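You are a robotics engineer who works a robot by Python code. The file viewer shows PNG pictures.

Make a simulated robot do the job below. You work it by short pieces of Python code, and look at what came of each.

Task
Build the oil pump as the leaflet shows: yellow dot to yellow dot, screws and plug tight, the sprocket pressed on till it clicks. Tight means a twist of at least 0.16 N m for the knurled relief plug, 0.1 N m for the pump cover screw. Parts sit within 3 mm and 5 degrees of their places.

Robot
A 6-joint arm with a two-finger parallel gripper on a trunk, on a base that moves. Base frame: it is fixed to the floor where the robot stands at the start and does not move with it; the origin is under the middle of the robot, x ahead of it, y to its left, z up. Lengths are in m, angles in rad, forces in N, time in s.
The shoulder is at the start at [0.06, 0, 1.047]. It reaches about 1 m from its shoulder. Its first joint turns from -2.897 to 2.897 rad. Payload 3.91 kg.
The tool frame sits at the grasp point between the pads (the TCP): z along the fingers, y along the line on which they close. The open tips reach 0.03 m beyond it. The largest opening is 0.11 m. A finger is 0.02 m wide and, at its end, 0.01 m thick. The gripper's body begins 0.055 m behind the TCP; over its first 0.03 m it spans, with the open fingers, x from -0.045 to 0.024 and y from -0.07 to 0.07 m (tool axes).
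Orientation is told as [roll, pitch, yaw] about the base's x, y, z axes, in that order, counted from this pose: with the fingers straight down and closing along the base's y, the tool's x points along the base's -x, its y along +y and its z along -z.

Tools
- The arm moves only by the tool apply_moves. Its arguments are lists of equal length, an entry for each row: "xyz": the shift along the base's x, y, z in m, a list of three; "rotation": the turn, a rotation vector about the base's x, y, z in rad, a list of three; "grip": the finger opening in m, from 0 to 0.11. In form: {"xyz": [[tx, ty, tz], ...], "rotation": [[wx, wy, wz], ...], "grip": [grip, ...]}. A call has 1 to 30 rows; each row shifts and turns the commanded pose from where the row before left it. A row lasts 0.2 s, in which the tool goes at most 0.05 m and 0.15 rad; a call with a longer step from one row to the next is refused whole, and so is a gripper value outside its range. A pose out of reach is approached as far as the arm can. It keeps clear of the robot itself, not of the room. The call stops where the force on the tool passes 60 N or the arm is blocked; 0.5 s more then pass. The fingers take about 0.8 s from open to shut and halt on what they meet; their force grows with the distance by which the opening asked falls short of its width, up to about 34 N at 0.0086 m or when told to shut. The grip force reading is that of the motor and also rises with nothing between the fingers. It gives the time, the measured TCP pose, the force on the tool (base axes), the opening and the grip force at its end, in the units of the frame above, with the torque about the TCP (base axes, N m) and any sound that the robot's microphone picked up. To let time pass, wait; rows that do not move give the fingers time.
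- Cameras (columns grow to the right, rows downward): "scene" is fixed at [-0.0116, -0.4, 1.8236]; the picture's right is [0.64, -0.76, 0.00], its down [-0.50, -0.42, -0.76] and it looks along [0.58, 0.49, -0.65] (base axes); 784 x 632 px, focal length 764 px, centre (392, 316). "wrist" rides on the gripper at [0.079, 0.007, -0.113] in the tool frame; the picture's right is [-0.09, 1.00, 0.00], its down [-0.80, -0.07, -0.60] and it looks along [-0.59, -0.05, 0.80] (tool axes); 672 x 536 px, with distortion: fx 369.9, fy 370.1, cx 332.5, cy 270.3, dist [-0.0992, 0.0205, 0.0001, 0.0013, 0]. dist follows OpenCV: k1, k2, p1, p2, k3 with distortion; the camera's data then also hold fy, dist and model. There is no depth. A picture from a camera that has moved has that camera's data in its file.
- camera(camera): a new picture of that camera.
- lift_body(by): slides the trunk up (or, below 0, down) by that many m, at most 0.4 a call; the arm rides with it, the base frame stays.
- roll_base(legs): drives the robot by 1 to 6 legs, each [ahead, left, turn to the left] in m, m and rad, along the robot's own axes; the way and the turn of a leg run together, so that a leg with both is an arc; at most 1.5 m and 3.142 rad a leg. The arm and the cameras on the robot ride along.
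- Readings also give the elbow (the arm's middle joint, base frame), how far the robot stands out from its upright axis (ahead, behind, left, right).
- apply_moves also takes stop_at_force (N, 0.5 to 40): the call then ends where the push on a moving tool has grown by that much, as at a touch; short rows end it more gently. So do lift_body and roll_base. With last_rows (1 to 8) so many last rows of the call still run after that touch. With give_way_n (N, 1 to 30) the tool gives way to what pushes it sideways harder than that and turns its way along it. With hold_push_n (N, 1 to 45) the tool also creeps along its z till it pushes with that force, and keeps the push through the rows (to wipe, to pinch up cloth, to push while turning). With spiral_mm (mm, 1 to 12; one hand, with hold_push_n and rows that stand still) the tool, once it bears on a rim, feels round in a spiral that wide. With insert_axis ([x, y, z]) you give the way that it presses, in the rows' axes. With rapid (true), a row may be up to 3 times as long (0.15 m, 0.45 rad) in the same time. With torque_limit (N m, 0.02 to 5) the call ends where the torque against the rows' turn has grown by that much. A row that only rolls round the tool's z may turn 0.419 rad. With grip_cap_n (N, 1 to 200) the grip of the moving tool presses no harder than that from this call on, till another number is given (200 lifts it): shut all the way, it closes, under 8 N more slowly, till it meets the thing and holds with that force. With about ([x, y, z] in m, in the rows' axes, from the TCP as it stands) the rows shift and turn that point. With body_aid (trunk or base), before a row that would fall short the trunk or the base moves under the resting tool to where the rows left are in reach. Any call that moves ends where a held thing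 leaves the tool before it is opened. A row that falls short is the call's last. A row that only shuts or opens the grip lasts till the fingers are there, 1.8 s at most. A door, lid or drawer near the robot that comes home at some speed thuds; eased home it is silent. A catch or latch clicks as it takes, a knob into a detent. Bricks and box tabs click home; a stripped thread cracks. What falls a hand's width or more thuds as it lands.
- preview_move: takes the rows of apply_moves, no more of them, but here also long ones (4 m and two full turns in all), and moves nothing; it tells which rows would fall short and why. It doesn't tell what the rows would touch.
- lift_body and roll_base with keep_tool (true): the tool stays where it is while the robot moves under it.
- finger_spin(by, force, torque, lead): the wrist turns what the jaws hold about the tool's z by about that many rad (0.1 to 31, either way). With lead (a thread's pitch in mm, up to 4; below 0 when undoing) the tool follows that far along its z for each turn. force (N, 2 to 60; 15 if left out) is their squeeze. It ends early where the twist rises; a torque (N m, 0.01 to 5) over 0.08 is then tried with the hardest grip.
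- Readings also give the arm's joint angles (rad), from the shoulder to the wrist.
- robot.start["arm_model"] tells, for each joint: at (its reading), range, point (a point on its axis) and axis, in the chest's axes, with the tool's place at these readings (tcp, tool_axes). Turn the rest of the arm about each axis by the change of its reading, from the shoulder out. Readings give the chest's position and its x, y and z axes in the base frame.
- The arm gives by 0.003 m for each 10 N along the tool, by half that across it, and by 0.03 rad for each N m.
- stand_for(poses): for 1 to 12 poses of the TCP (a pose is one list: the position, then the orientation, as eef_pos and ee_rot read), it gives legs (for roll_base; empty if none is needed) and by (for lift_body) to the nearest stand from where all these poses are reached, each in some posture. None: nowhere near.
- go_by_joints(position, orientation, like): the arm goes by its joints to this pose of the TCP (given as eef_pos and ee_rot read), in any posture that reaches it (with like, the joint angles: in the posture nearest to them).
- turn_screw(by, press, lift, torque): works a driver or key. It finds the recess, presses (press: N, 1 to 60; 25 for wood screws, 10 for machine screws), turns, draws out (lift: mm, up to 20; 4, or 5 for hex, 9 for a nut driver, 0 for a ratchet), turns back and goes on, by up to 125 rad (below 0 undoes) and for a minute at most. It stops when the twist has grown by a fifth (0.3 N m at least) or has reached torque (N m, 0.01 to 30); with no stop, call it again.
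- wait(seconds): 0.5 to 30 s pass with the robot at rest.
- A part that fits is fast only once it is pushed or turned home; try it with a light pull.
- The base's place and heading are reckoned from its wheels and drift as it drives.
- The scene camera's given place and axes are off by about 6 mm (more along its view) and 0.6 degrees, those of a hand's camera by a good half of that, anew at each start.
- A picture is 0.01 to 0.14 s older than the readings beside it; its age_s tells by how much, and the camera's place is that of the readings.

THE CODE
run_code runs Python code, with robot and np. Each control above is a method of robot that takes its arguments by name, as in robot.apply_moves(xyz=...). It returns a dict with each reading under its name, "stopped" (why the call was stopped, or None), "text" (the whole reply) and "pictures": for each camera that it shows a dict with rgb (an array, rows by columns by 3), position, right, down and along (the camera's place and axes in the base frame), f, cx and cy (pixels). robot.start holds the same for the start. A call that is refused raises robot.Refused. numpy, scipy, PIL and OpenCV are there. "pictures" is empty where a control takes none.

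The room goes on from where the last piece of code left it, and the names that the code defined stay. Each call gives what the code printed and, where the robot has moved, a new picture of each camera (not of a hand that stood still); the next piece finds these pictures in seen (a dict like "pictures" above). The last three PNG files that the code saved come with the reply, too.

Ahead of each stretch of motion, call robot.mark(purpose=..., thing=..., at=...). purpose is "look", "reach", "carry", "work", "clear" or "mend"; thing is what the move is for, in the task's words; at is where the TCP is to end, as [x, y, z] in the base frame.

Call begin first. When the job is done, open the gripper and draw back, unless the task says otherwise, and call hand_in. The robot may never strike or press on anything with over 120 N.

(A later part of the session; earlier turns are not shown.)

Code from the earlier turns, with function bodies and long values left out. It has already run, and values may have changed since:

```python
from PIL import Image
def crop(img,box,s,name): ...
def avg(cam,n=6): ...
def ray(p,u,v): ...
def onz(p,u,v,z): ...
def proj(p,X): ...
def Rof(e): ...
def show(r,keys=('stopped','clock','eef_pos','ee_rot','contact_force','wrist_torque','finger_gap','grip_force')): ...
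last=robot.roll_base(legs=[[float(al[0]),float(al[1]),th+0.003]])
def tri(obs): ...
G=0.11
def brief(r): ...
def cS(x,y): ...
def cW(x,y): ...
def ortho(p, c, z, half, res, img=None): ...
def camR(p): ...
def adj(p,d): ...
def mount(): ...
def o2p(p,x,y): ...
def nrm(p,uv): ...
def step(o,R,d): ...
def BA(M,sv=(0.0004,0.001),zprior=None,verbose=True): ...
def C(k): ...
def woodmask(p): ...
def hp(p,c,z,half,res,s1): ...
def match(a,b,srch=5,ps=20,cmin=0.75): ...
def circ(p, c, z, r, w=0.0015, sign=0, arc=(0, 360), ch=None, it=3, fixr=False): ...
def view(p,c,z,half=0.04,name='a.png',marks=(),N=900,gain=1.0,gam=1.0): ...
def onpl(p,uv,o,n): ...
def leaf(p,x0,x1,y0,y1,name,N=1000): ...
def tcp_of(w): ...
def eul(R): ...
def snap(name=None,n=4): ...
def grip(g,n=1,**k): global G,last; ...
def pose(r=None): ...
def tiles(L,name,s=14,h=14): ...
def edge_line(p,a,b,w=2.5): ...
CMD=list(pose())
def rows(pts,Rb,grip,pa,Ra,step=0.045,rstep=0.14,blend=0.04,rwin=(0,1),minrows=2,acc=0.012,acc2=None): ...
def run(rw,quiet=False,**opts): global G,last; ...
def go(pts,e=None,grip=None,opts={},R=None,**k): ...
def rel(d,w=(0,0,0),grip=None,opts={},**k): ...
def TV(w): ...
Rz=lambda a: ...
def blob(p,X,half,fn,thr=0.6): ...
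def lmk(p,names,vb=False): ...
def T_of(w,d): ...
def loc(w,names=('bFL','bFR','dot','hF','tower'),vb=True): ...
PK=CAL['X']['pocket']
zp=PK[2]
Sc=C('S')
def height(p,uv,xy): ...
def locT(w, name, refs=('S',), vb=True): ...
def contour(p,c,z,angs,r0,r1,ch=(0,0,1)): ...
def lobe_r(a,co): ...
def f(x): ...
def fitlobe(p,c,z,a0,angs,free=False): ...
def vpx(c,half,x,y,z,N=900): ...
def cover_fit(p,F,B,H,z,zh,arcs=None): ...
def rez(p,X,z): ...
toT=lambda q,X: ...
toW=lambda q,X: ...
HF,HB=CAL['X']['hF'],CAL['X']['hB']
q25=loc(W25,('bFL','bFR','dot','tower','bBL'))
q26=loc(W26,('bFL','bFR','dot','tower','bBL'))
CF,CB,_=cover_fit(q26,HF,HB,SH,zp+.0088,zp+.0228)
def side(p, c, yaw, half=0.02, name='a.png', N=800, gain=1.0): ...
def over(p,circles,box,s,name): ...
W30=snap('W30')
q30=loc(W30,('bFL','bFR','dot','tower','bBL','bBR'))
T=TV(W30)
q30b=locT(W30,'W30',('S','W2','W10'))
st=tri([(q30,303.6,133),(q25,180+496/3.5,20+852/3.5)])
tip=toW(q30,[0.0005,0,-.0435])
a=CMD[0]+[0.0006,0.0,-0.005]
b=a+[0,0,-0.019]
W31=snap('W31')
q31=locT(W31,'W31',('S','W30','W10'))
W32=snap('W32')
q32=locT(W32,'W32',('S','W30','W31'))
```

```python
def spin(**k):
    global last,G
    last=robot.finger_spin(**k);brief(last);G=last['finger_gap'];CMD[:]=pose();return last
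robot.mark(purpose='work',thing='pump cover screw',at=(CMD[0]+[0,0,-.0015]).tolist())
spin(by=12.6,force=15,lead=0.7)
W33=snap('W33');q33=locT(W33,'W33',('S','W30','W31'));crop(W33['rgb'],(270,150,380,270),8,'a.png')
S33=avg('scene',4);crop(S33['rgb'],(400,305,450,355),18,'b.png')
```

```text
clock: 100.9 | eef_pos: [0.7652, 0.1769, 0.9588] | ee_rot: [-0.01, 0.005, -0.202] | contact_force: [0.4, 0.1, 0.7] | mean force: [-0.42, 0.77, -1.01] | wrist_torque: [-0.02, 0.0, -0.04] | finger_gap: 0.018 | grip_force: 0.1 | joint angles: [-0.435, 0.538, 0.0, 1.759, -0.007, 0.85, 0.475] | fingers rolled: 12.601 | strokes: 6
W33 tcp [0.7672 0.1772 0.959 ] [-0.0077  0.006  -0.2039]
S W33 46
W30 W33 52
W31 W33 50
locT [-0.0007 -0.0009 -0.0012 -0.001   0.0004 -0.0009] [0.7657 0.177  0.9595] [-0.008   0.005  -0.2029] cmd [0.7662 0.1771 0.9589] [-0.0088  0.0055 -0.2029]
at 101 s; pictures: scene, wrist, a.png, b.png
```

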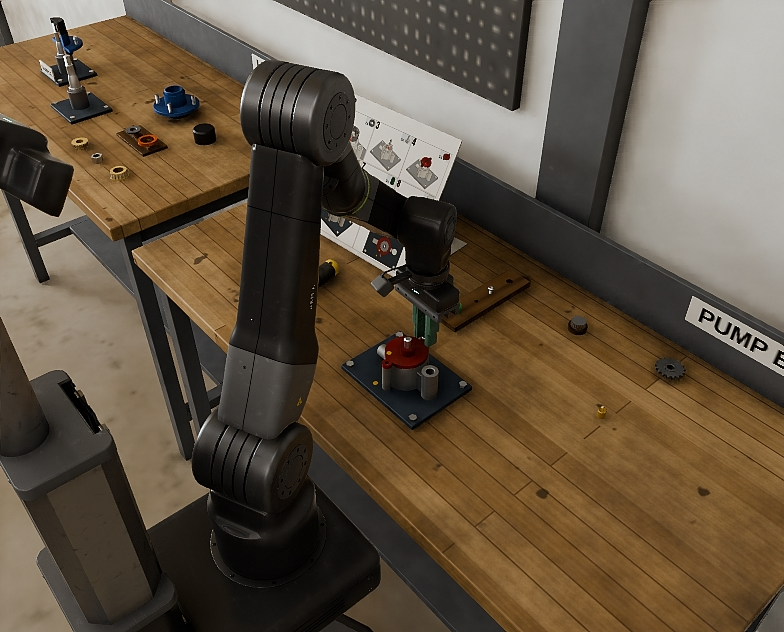

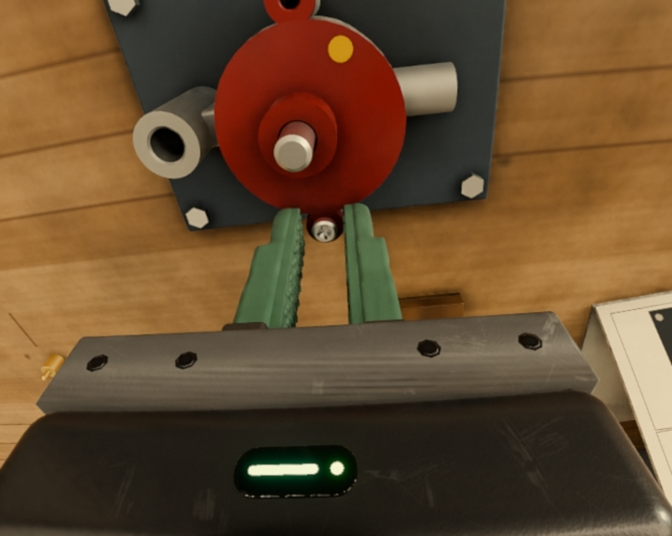

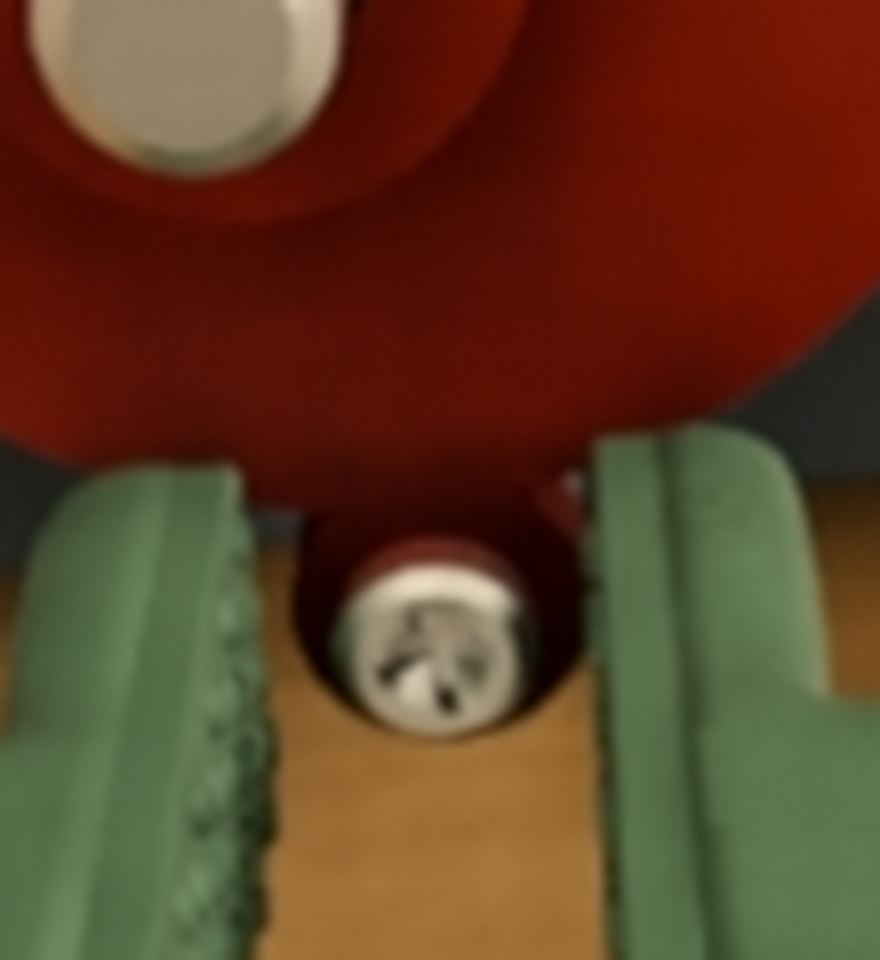

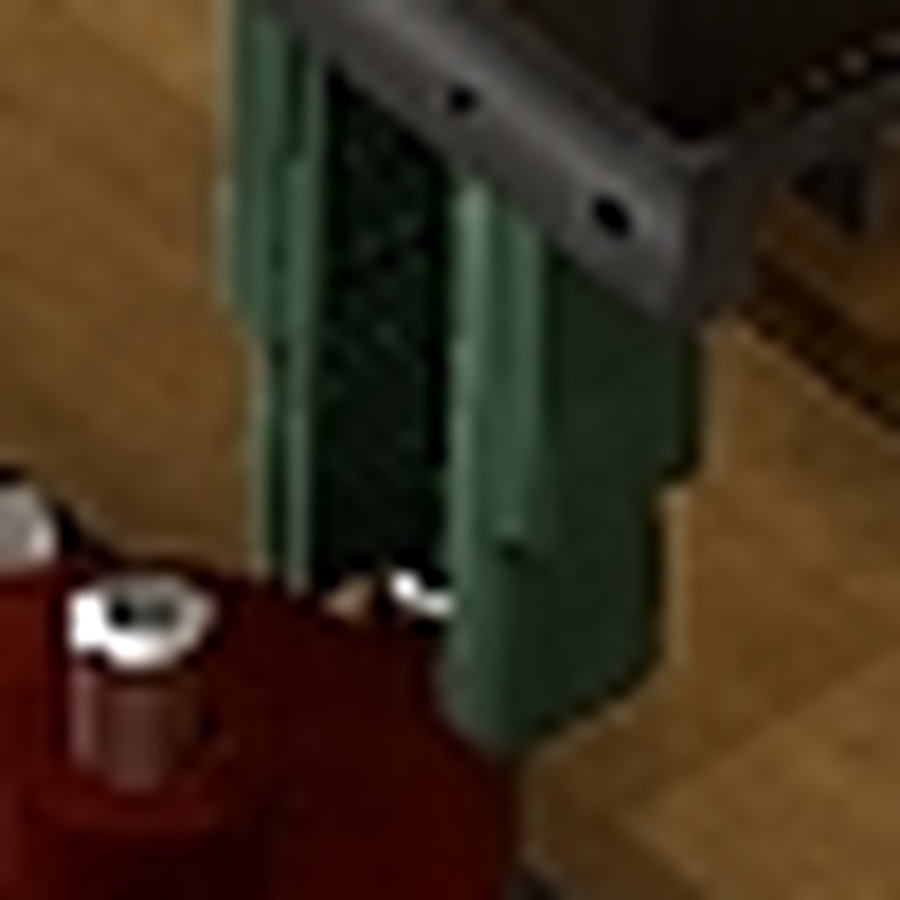

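```python
def headz(q,xy,z0):
    c=circ(q,xy,z0,0.0052,0.0015,sign=-1,ch=[-.3,0,1],arc=(-55,35),fixr=True)[0]
    return height(q,proj(q,c)[0],xy)
def cdot(q): return blob(q,np.array([0.7005,0.2027,0.9283]),.009,lambda o:o[...,1],.5)[0]
for q in(q30b,q31,q32,q33): print(headz(q,HB,q['t'][2]-.0253),cdot(q))
print(cdot(q26))
print(circ(q33,CB,zp+.0078,0.0083,0.0015,sign=1,ch=[1,1,0],arc=[(20,50),(-75,-40)],fixr=True))
view(q33,PK,zp+.0078,0.06,'a.png',[(HF,.0083),(HB,.0083),(PK,.037),(HF,.0033)],gam=.7)
```

```text
[0.7661 0.1771 0.9589] [0.7002 0.2027 0.9283]
[0.7661 0.177  0.9361] [0.7002 0.2026 0.9283]
[0.7662 0.1773 0.9342] [0.7002 0.2027 0.9283]
[0.7661 0.1772 0.9331] [0.7002 0.2025 0.9283]
[0.7001 0.2027 0.9283]
(array([0.7663, 0.1771, 0.9283]), 0.0083, 5e-05)
at 101 s; pictures: a.png
```

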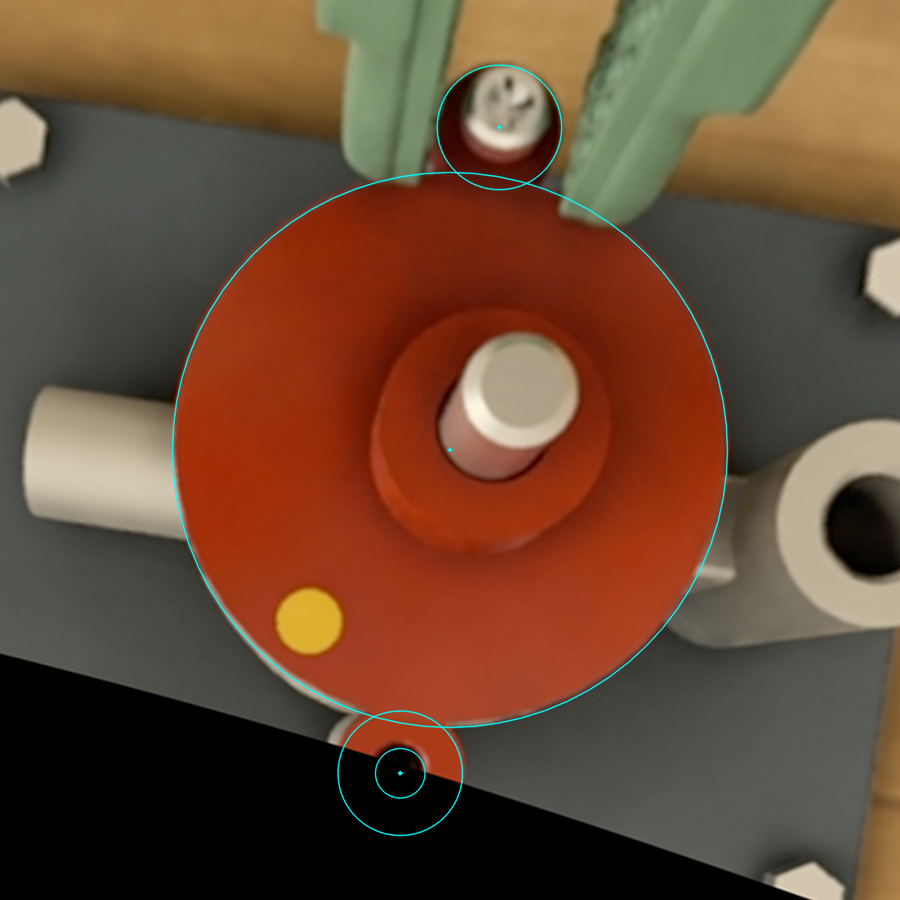

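```python
CMD[0]=q33['t'].copy();CMD[1]=Rof([-0.002,0.001,-0.2])
s2=np.array([1.0034,0.1993,0.884])
tg=np.r_[s2[:2],0.922]
robot.mark(purpose='reach',thing='pump cover screw',at=[1.0034,0.1993,0.9095])
go([CMD[0]+[0,0,0.03],tg+[-0.01,0,0.04],tg],e=[0,0,-0.16],grip=0.021,blend=[0.02,0.035],acc2=0.006)
W34=snap('W34');q34=locT(W34,'W34',('S','W27','W14'));crop(W34['rgb'],(270,150,380,270),8,'a.png')
print(circ(q34,s2,.884,0.0054,0.0015,sign=-1,ch=[0,0,1],arc=(-110,90)))
```

```text
clock: 103.6 | eef_pos: [1.0034, 0.1995, 0.92] | ee_rot: [-0.007, 0.005, -0.162] | contact_force: [0.4, -0.6, 0.4] | wrist_torque: [0.0, 0.01, -0.03] | finger_gap: 0.021 | grip_force: 0.0 | joint angles: [-0.374, 1.021, 0.0, 0.953, -0.005, 1.173, 0.368] | joints allow a turn about the tool's z of: [2.618, -3.316]
W34 tcp [1.0045 0.2014 0.9202] [-0.0059  0.004  -0.1606]
S W34 30
W27 W34 27
W14 W34 17
locT [-0.0011 -0.0003 -0.0009  0.0003 -0.0002 -0.0007] [1.0034 0.2005 0.9207] [-0.0065  0.0044 -0.1602] cmd [1.0034 0.1993 0.922 ] [ 0.    0.   -0.16]
(array([1.0036, 0.199 , 0.884 ]), 0.00506, 9e-05)
at 104 s; pictures: scene, wrist, a.png
```

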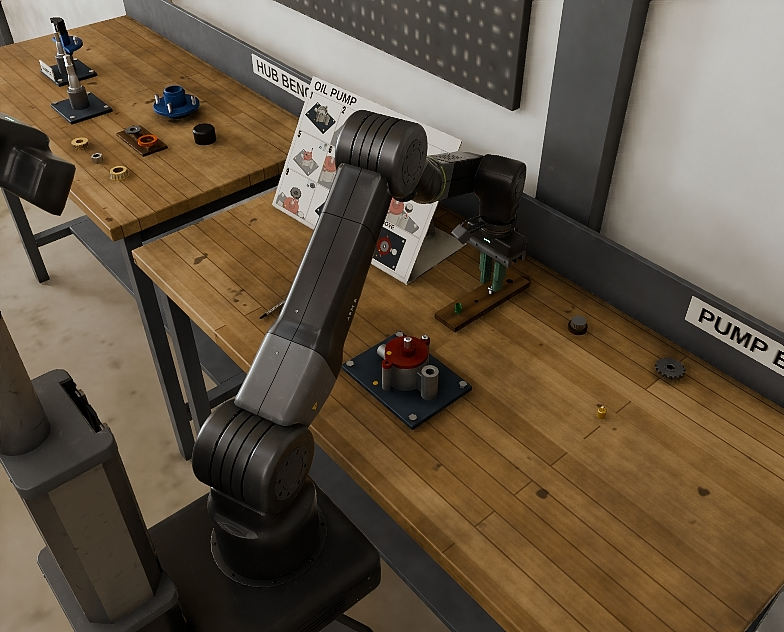

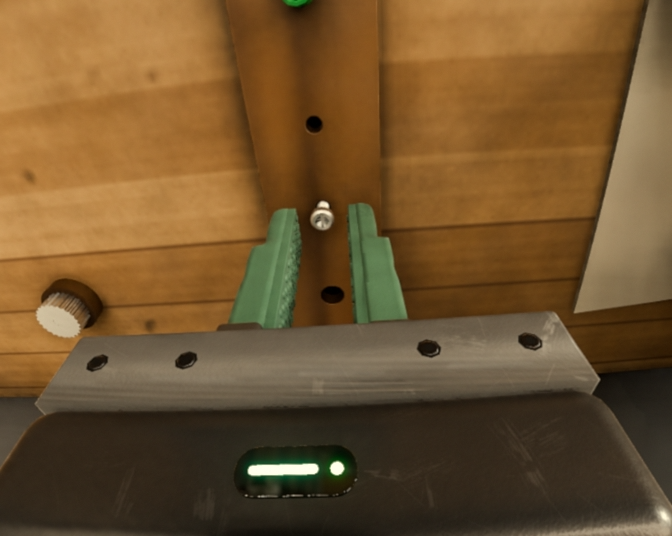

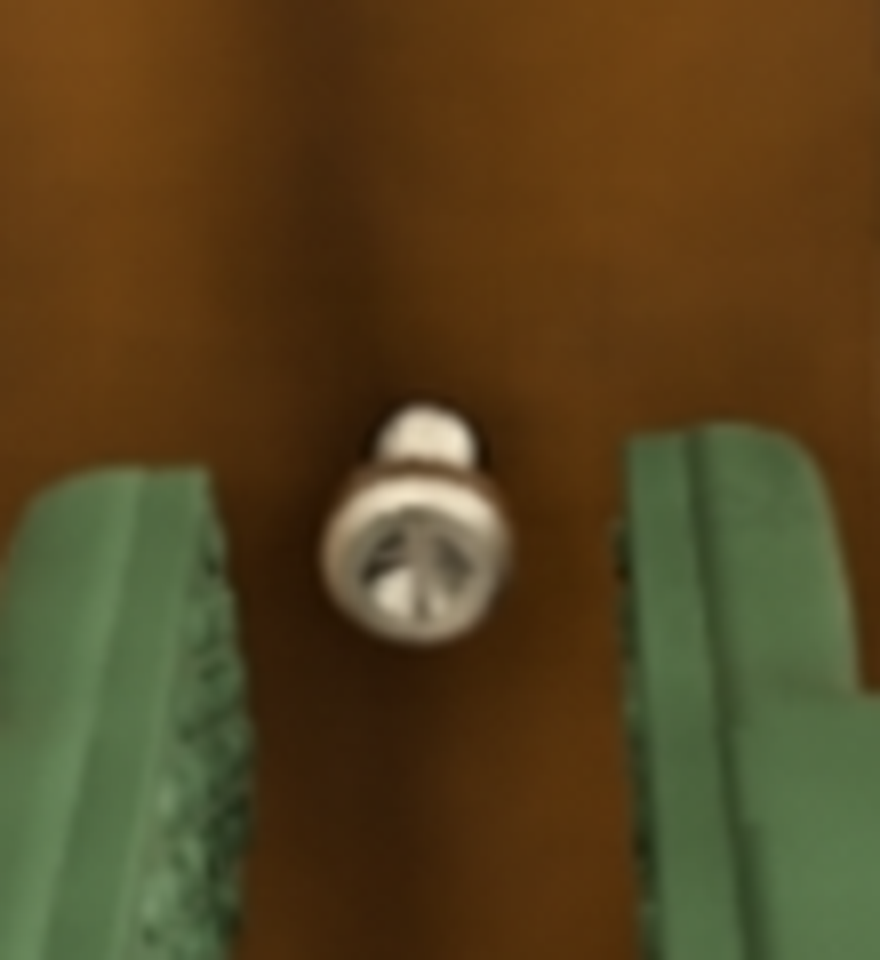

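```python
CMD[:]=q34['t'].copy(),q34['Rt'].copy()
go([[1.0037,0.1991,0.9095]],e=[0,0,-0.16],acc=0.004)
W35=snap('W35');q35=locT(W35,'W35',('S','W34'));o=toT(q35,[1.0035,0.1991,.884]);print(o)
if np.linalg.norm(o[:2])<0.0012 and -0.027<o[2]<-0.024:
    grip(0.0,2)
    W36=snap('W36')
    if 0.009<last['finger_gap']<0.011:
        tg=np.r_[HF[:2]-[0.0003,0],0.979]
        robot.mark(purpose='carry',thing='pump cover screw',at=tg.tolist())
        go([CMD[0]+[0,0,0.07],[0.78,0.19,1.025],[tg[0],tg[1],1.025],tg],blend=[0.04,0.05,0.018],acc=0.007,step=0.04,acc2=0.004)
        W37=snap('W37');q37=loc(W37,('bFL','bFR','dot','tower'));crop(W37['rgb'],(270,150,380,270),8,'a.png')
        over(TV(W37),[([0.0005,0,-.0253],.0053),([0.0005,0,-.0285],.0053),([0.0005,0,-.043],.003)],(300,190,348,250),16,'b.png')
        print(circ(q37,HF,zp+.0078,0.0083,0.001,sign=-1,ch=[1,-1,0],arc=[(70,130),(215,275)],fixr=True),cdot(q37))
```

```text
clock: 104.7 | eef_pos: [1.0025, 0.1982, 0.9091] | ee_rot: [-0.001, 0.0, -0.16] | contact_force: [0.1, 0.3, 0.2] | wrist_torque: [-0.04, 0.0, -0.01] | finger_gap: 0.021 | grip_force: 0.0 | joint angles: [-0.368, 1.033, 0.0, 0.96, -0.002, 1.145, 0.363] | joints allow a turn about the tool's z of: [2.618, -3.316]
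W35 tcp [1.0049 0.1978 0.9085] [-0.0035  0.0017 -0.1617]
S W35 25
W34 W35 29
locT [ 0.0004 -0.0001 -0.0016 -0.0002  0.0023  0.0002] [1.0041 0.1988 0.9096] [-0.0015  0.0013 -0.1605] cmd [1.0037 0.1991 0.9095] [ 0.    0.   -0.16]
[-0.0006  0.0002 -0.0256]
clock: 105.7 | eef_pos: [1.0028, 0.198, 0.909] | ee_rot: [-0.001, 0.0, -0.16] | contact_force: [0.5, -0.3, 1.2] | mean force: [0.0, -0.17, 0.06] | wrist_torque: [0.01, 0.02, 0.02] | finger_gap: 0.0095 | grip_force: 33.8 | joint angles: [-0.368, 1.035, 0.0, 0.958, -0.002, 1.148, 0.363] | joints allow a turn about the tool's z of: [2.618, -3.316]
W36 tcp [1.0051 0.1977 0.9084] [-0.0043  0.0027 -0.1617]
clock: 109.7 | eef_pos: [0.6791, 0.1877, 0.979] | ee_rot: [-0.001, 0.0, -0.16] | contact_force: [0.2, -0.8, -0.7] | wrist_torque: [-0.05, -0.01, 0.01] | finger_gap: 0.0095 | grip_force: 34.0 | joint angles: [-0.538, 0.346, 0.0, 1.977, -0.002, 0.819, 0.531] | joints allow a turn about the tool's z of: [2.443, -3.491]
W37 tcp [0.6792 0.1878 0.9805] [-0.0027  0.0004 -0.1617]
loc ['bFL', 'bFR', 'dot', 'tower'] [0.6793 0.1892 0.9799] [-0.0023  0.0004 -0.161 ] res 0.04 cmd [0.6797 0.1903 0.979 ] [ 0.    0.   -0.16]
(array([0.6779, 0.1911, 0.9283]), 0.0083, 9e-05) [0.7015 0.2011 0.9283]
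at 110 s; pictures: scene, wrist, a.png, b.png
```

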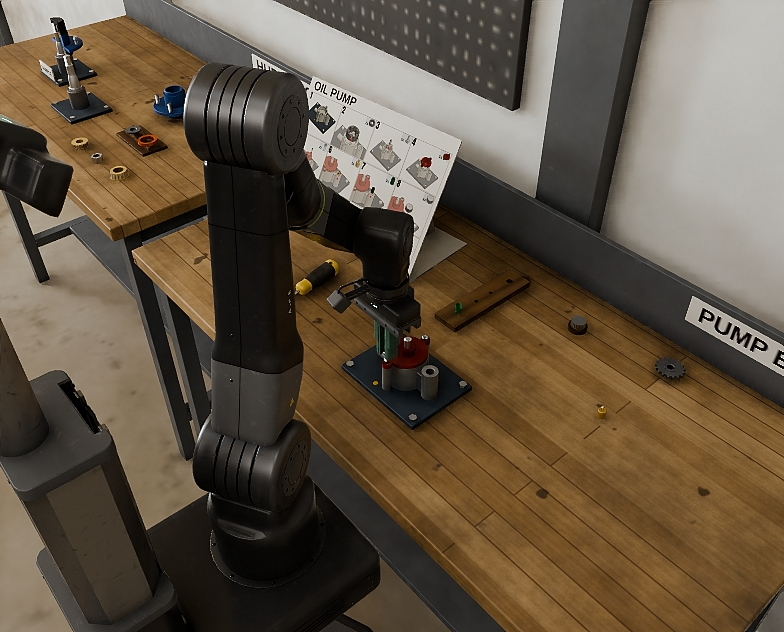

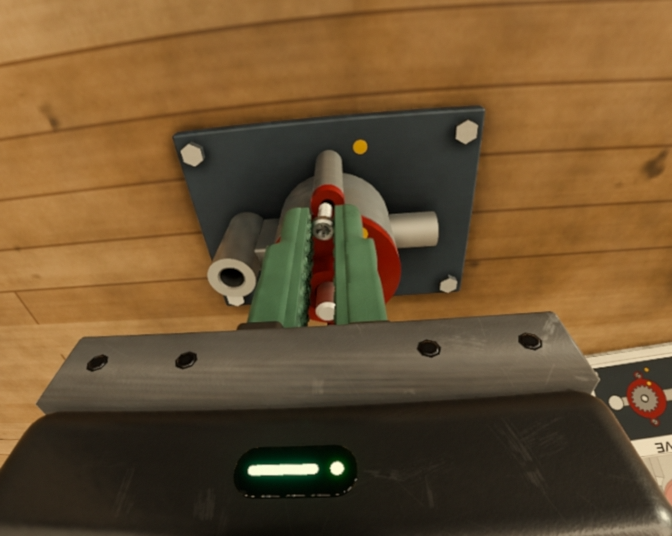

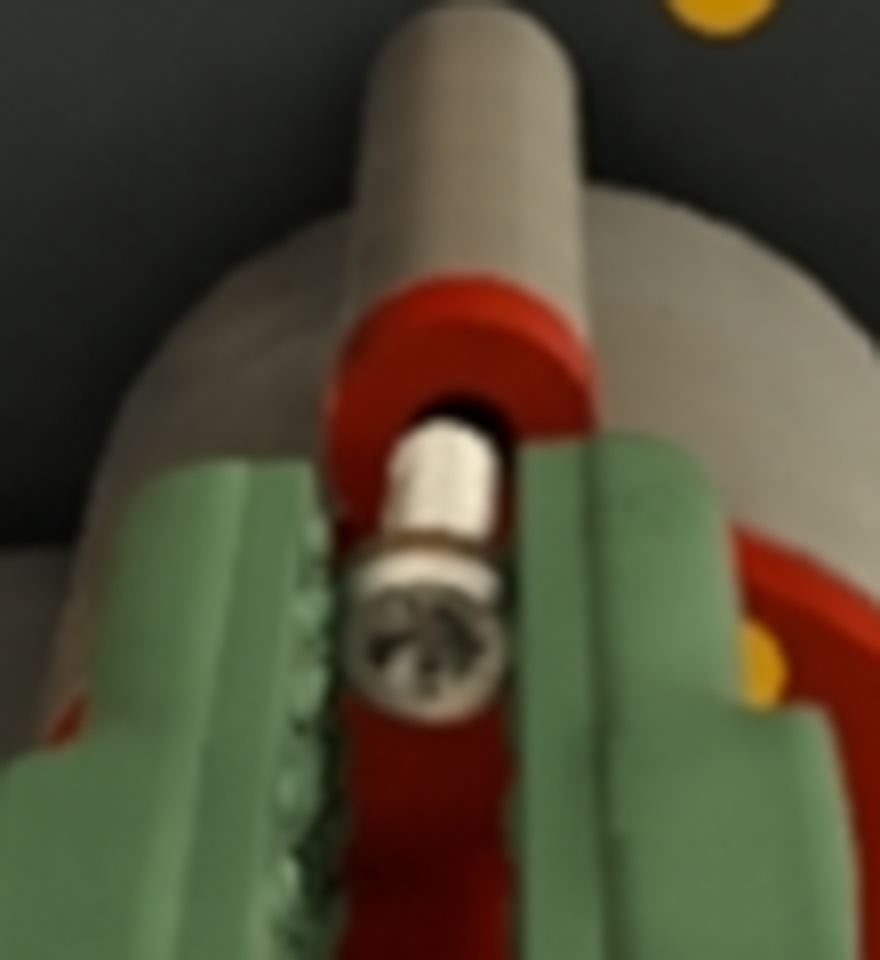

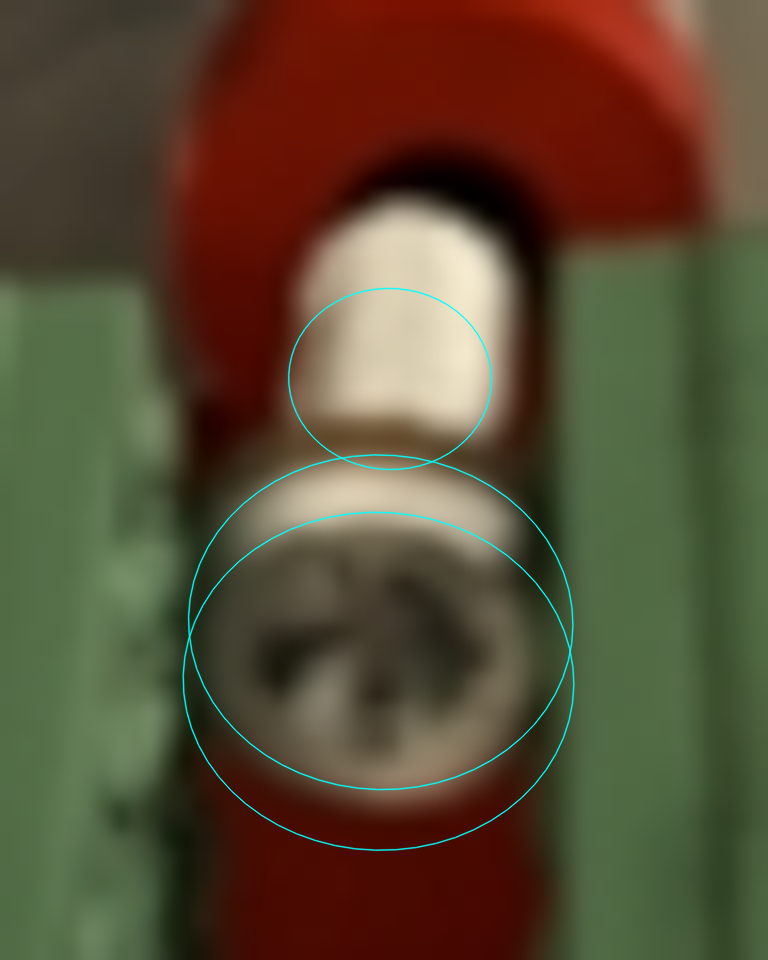

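```python
a=CMD[0]+[0.002,0.0006,-0.003];b=CMD[0]+[0.0015,0.0009,-0.0215]
robot.mark(purpose='carry',thing='pump cover screw',at=b.tolist())
go([a,b],blend=0.001,acc=0.002,step=0.002,opts=dict(stop_at_force=3.5))
W38=snap('W38');q38=loc(W38,('bFL','bFR','dot','tower'));crop(W38['rgb'],(270,150,380,270),8,'a.png');print(headz(q38,HF,q38['t'][2]-.0256))
```

```text
clock: 112.7 | eef_pos: [0.6811, 0.1902, 0.9612] | ee_rot: [-0.001, 0.0, -0.16] | contact_force: [0.7, 0.9, 1.3] | wrist_torque: [0.05, 0.01, 0.0] | finger_gap: 0.0095 | grip_force: 33.6 | joint angles: [-0.539, 0.393, 0.0, 1.993, -0.002, 0.756, 0.532] | joints allow a turn about the tool's z of: [2.443, -3.491] | stopped in row 13: the force on the tool changed by as much as was asked; the commanded pose now lies on the row's line, as far along as the tool got
W38 tcp [0.6809 0.1909 0.9613] [-0.0005  0.0012 -0.1621]
loc ['bFL', 'bFR', 'dot', 'tower'] [0.6808 0.1903 0.9614] [-0.0009  0.0011 -0.1613] res 0.06 cmd [0.681  0.1906 0.9612] [-0.0008  0.0006 -0.1611]
[0.6801 0.1908 0.9357]
at 113 s; pictures: scene, wrist, a.png
```

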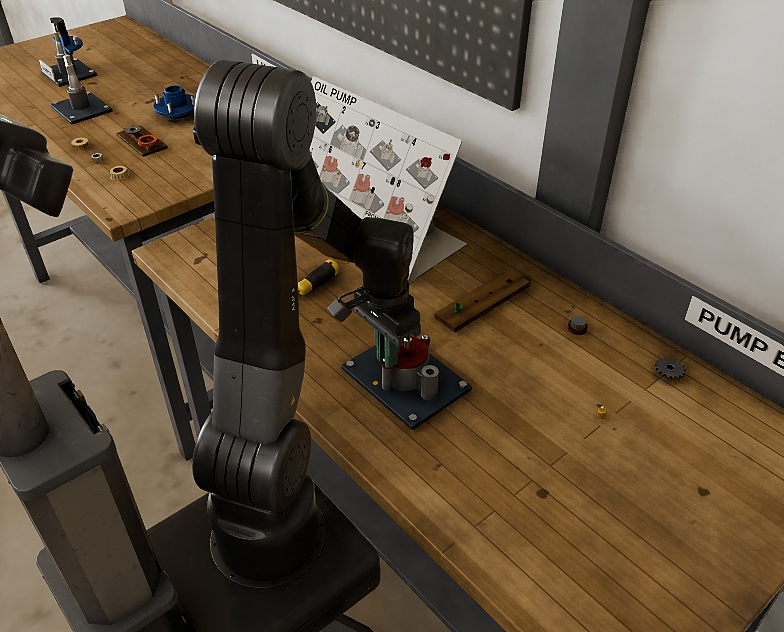

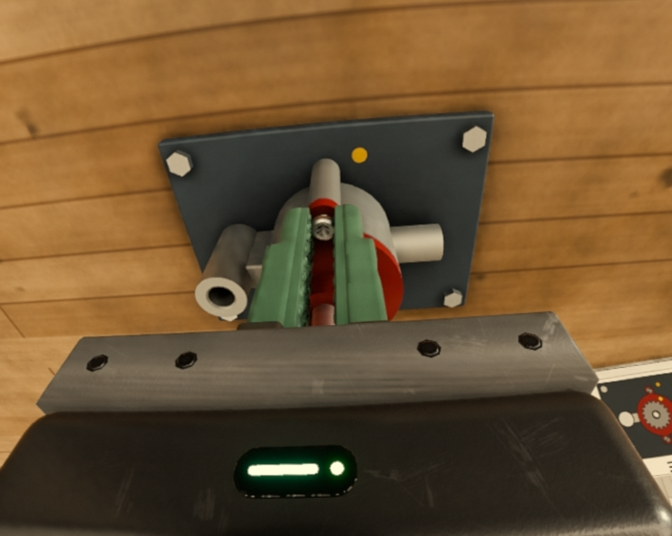

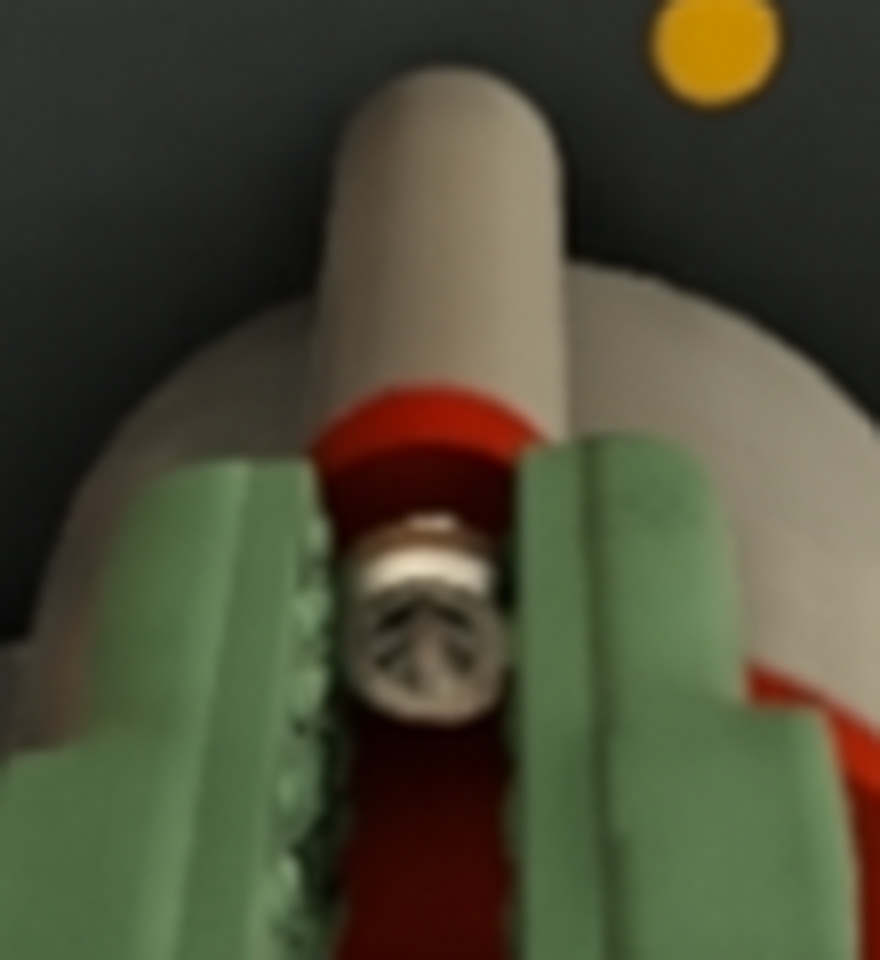

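```python
robot.mark(purpose='work',thing='pump cover screw',at=(CMD[0]+[0,0,-.002]).tolist())
spin(by=31,force=15,lead=0.45,torque=0.16)
W39=snap('W39');q39=locT(W39,'W39',('S','W10','W2'));crop(W39['rgb'],(270,150,380,270),8,'a.png')
print({k:v for k,v in last.items() if k not in('pictures','text')})
```

```text
clock: 170.6 | eef_pos: [0.68, 0.1909, 0.9598] | ee_rot: [0.0, 0.007, -2.286] | contact_force: [-0.5, 0.7, -0.4] | mean force: [-1.01, -0.91, -1.44] | wrist_torque: [-0.01, -0.01, -0.04] | finger_gap: 0.0179 | grip_force: 0.0 | joint angles: [-0.536, 0.393, 0.0, 2.0, 0.005, 0.742, 2.653] | fingers rolled: 24.086 | strokes: 10
W39 tcp [0.6802 0.1897 0.9581] [-0.0001  0.0082 -2.2877]
S W39 28
W10 W39 10
W2 W39 13
locT [-0.0002  0.0001 -0.0017 -0.0002  0.0003  0.0003] [0.6807 0.1905 0.9595] [ 0.0003  0.008  -2.2878] cmd [0.6801 0.1903 0.959 ] [-0.      0.0076 -2.2869]
{'stopped': None, 'clock': 170.6, 'eef_pos': [0.68, 0.1909, 0.9598], 'ee_rot': [0.0, 0.007, -2.286], 'contact_force': [-0.5, 0.7, -0.4], 'mean force': [-1.01, -0.91, -1.44], 'wrist_torque': [-0.01, -0.01, -0.04], 'finger_gap': 0.0179, 'grip_force': 0.0, 'joint angles': [-0.536, 0.393, 0.0, 2.0, 0.005, 0.742, 2.653], 'elbow': [0.4586, 0.1729, 1.4623], 'trunk travel left (down, up)': [-0.462, 0.078], 'robot x, y, heading': [0.2958, 0.1432, -0.165], 'stands out': [0.445, 0.28, 0.28, 0.28], 'chest position': [0.2921, 0.1422, 1.0458], 'chest axes': [[0.986, -0.1666, -0.0005], [0.1666, 0.986, -0.0005], [0.0005, 0.0004, 1.0]], 'fingers rolled': 24.086, 'strokes': 10}
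at 171 s; pictures: scene, wrist, a.png
```

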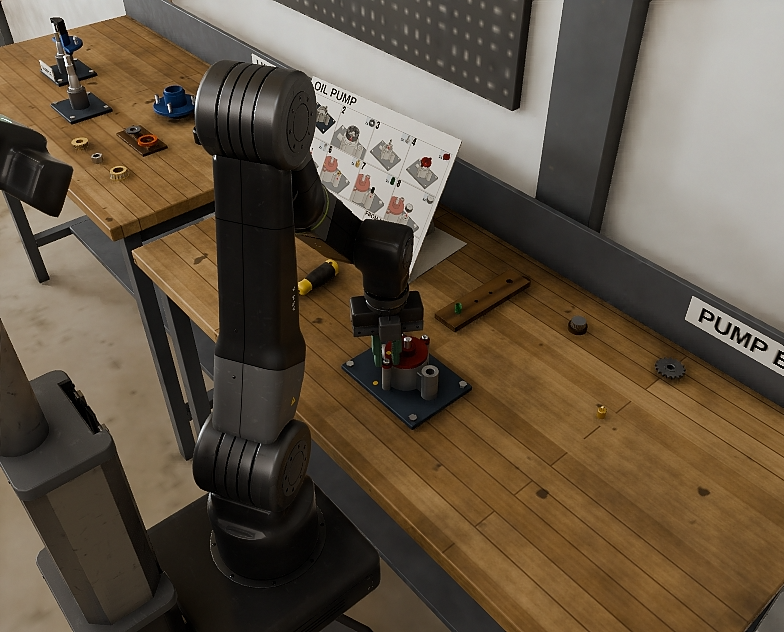

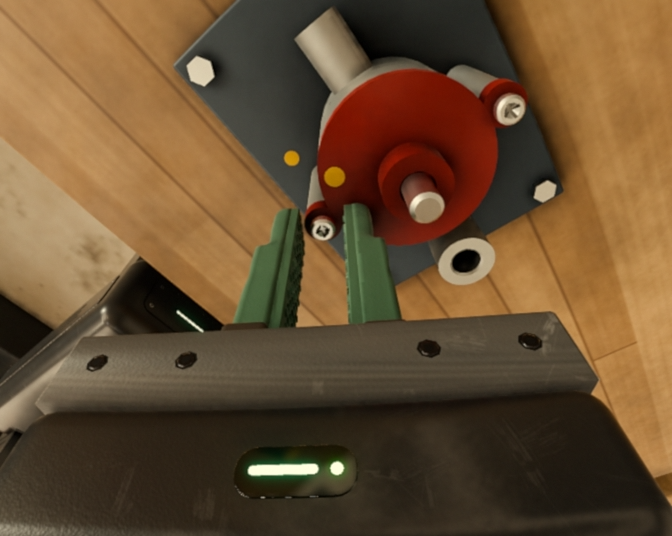

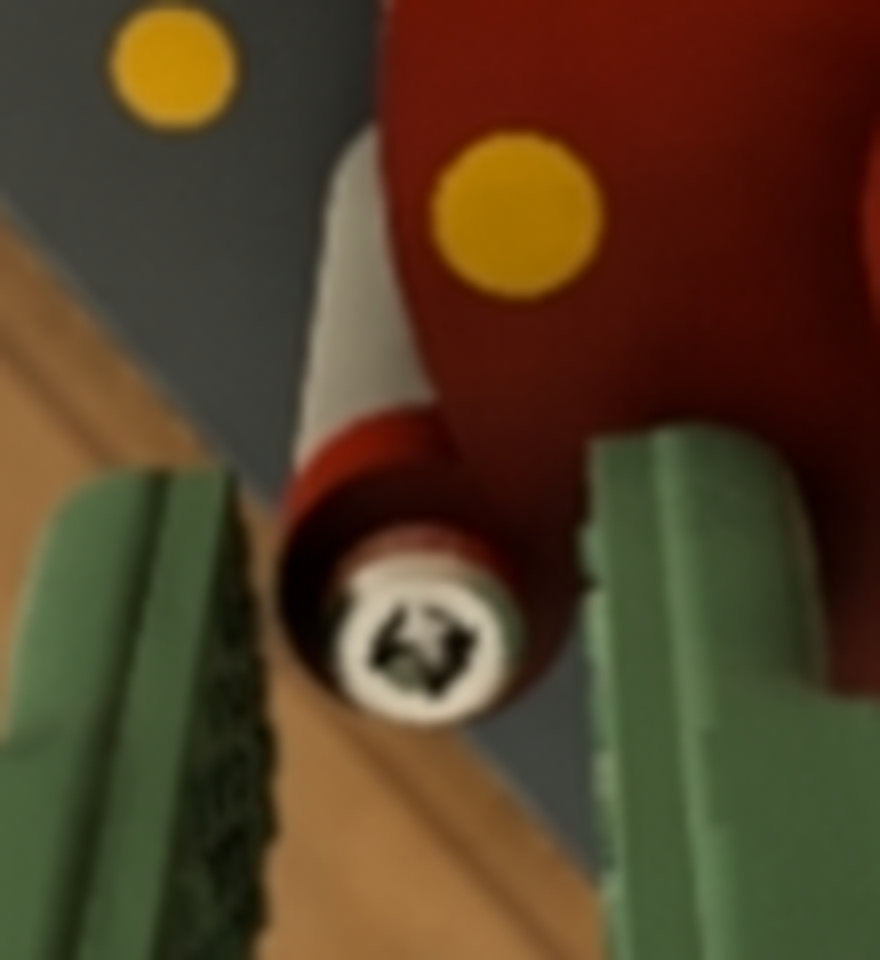

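```python
q39=loc(W39,('bFL','dot','bBR','tower'))
crop(W39['rgb'],(475,70,545,140),13,'a.png')
print(tri([(q33,270+438/8,150+663/8),(q39,511.5,109.5)]))
print(height(q39,(270+424/8,150+650/8),HF),height(q33,(270+438/8,150+663/8),HB),height(q38,(270+428/8,150+650/8),HF),height(q32,(270+430/8,150+675/8),HB))
zc=zp+.0078
over(q39,[(np.r_[HF[:2],zc],.0083),(np.r_[HF[:2],zc],.0053),(np.r_[HF[:2],zp],.0083)],(295,195,350,250),16,'b.png')
over(q39,[(np.r_[HB[:2],zc],.0083),(np.r_[HB[:2],zc],.0053),(np.r_[HB[:2],zp],.0083)],(475,70,545,140),13,'a.png')
print(tri([(q33,*proj(q33,cdot(q33))[0]),(q39,*proj(q39,cdot(q39))[0]),(q26,*proj(q26,cdot(q26))[0])]))
S39=avg('scene',4);crop(S39['rgb'],(365,320,445,390),12,'c.png')
```

```text
loc ['bFL', 'dot', 'bBR', 'tower'] [0.6806 0.1904 0.9596] [-0.0011  0.0081 -2.2889] res 0.11 cmd [0.6801 0.1903 0.959 ] [-0.      0.0076 -2.2869]
(array([0.7663, 0.1772, 0.9339]), [array([ 0.1, -0.1]), array([0.2, 0.1])])
[0.6801 0.1903 0.9327] [0.7661 0.1772 0.9343] [0.68   0.1905 0.937 ] [0.7661 0.1771 0.9364]
(array([0.7002, 0.2027, 0.928 ]), [array([ 0.5, -0.4]), array([0.5, 0.2]), array([-0. , -0.1])])
at 171 s; pictures: b.png, a.png, c.png
```

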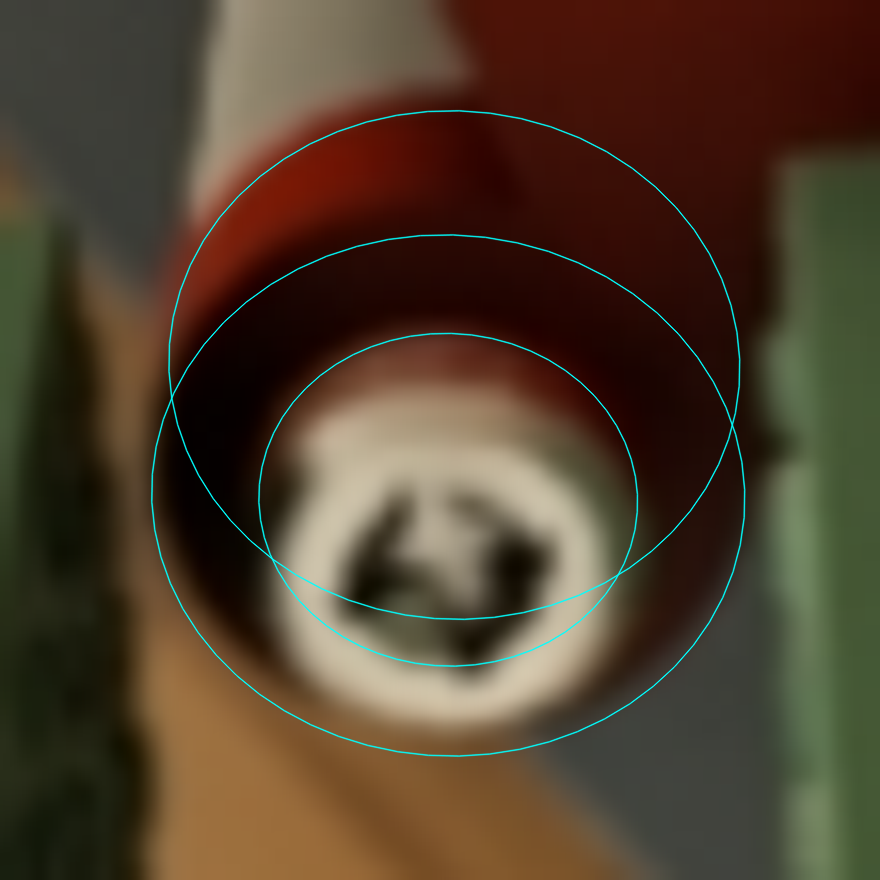

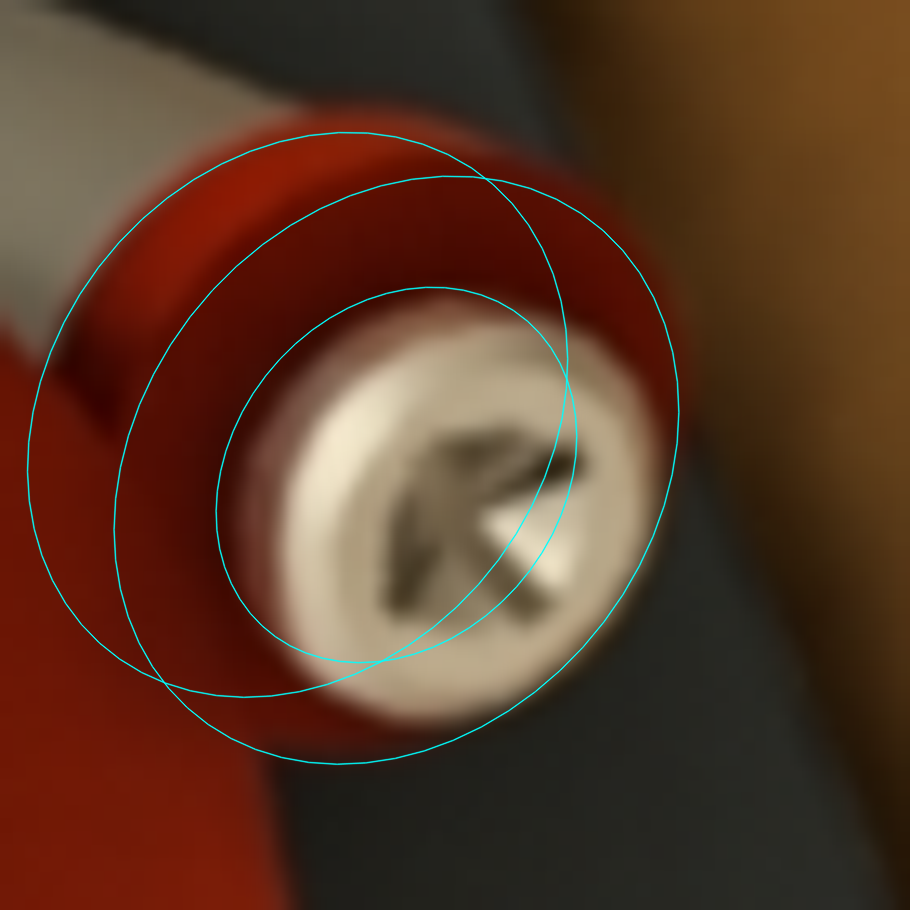

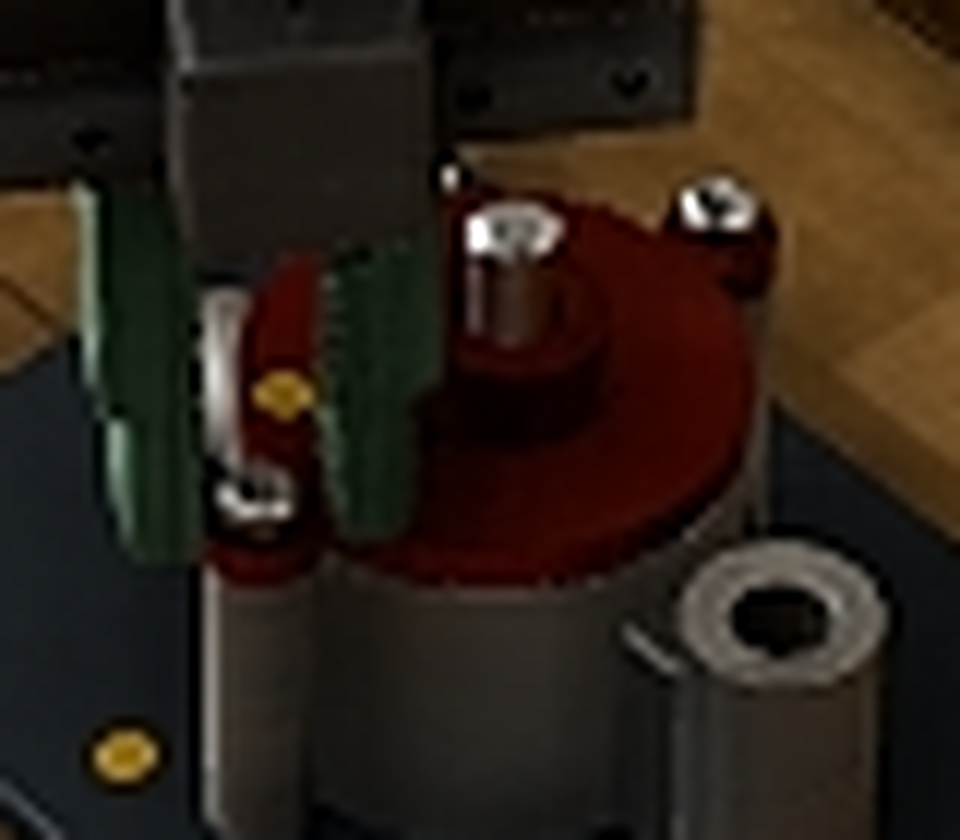

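```python
CMD[:]=q39['t'].copy(),q39['Rt'].copy()
go([[0.6801,0.1903,0.9587]],e=[0,0,-2.289],grip=0.018,acc=0.004,minrows=1)
W40=snap('W40');q40=loc(W40,('bFL','dot','bBR','tower'))
spin(by=7,force=15,lead=0.3,torque=0.16)
W41=snap('W41');q41=locT(W41,'W41',('S','W10','W2'));crop(W41['rgb'],(270,150,380,270),8,'a.png')
Image.fromarray(np.hstack([view(q,HF,0.9325,0.009,None,N=500) for q in(q40,q41)])).save('b.png')
```

```text
clock: 171.3 | eef_pos: [0.6798, 0.19, 0.9591] | ee_rot: [-0.001, -0.003, -2.288] | contact_force: [0.6, -0.3, -0.1] | wrist_torque: [-0.01, -0.01, -0.01] | finger_gap: 0.0179 | grip_force: 0.0 | joint angles: [-0.541, 0.396, 0.0, 1.998, 0.0, 0.747, 2.662] | joints allow a turn about the tool's z of: [0.349, -5.585]
W40 tcp [0.6792 0.1907 0.9592] [ 0.0001 -0.0004 -2.2861]
loc ['bFL', 'dot', 'bBR', 'tower'] [0.6799 0.1906 0.9589] [-0.0011 -0.0004 -2.2884] res 0.15 cmd [0.6801 0.1903 0.9587] [ 0.     0.    -2.289]
clock: 193.6 | eef_pos: [0.6804, 0.1893, 0.9596] | ee_rot: [-0.002, 0.0, 0.138] | contact_force: [0.8, 0.1, -0.3] | mean force: [0.64, 0.85, -1.27] | wrist_torque: [0.0, 0.01, 0.01] | finger_gap: 0.0179 | grip_force: 0.0 | joint angles: [-0.538, 0.396, 0.0, 1.997, 0.002, 0.749, 0.232] | fingers rolled: 6.999 | strokes: 4
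W41 tcp [0.6812 0.1903 0.9591] [0.     0.0002 0.1352]
S W41 54
W10 W41 33
W2 W41 28
locT [-0.0003 -0.0007 -0.001   0.0005  0.0018 -0.0015] [0.68   0.1901 0.9594] [0.0006 0.0007 0.1374] cmd [0.6808 0.1898 0.9593] [-0.001   0.0001  0.1366]
at 194 s; pictures: scene, wrist, a.png, b.png
```

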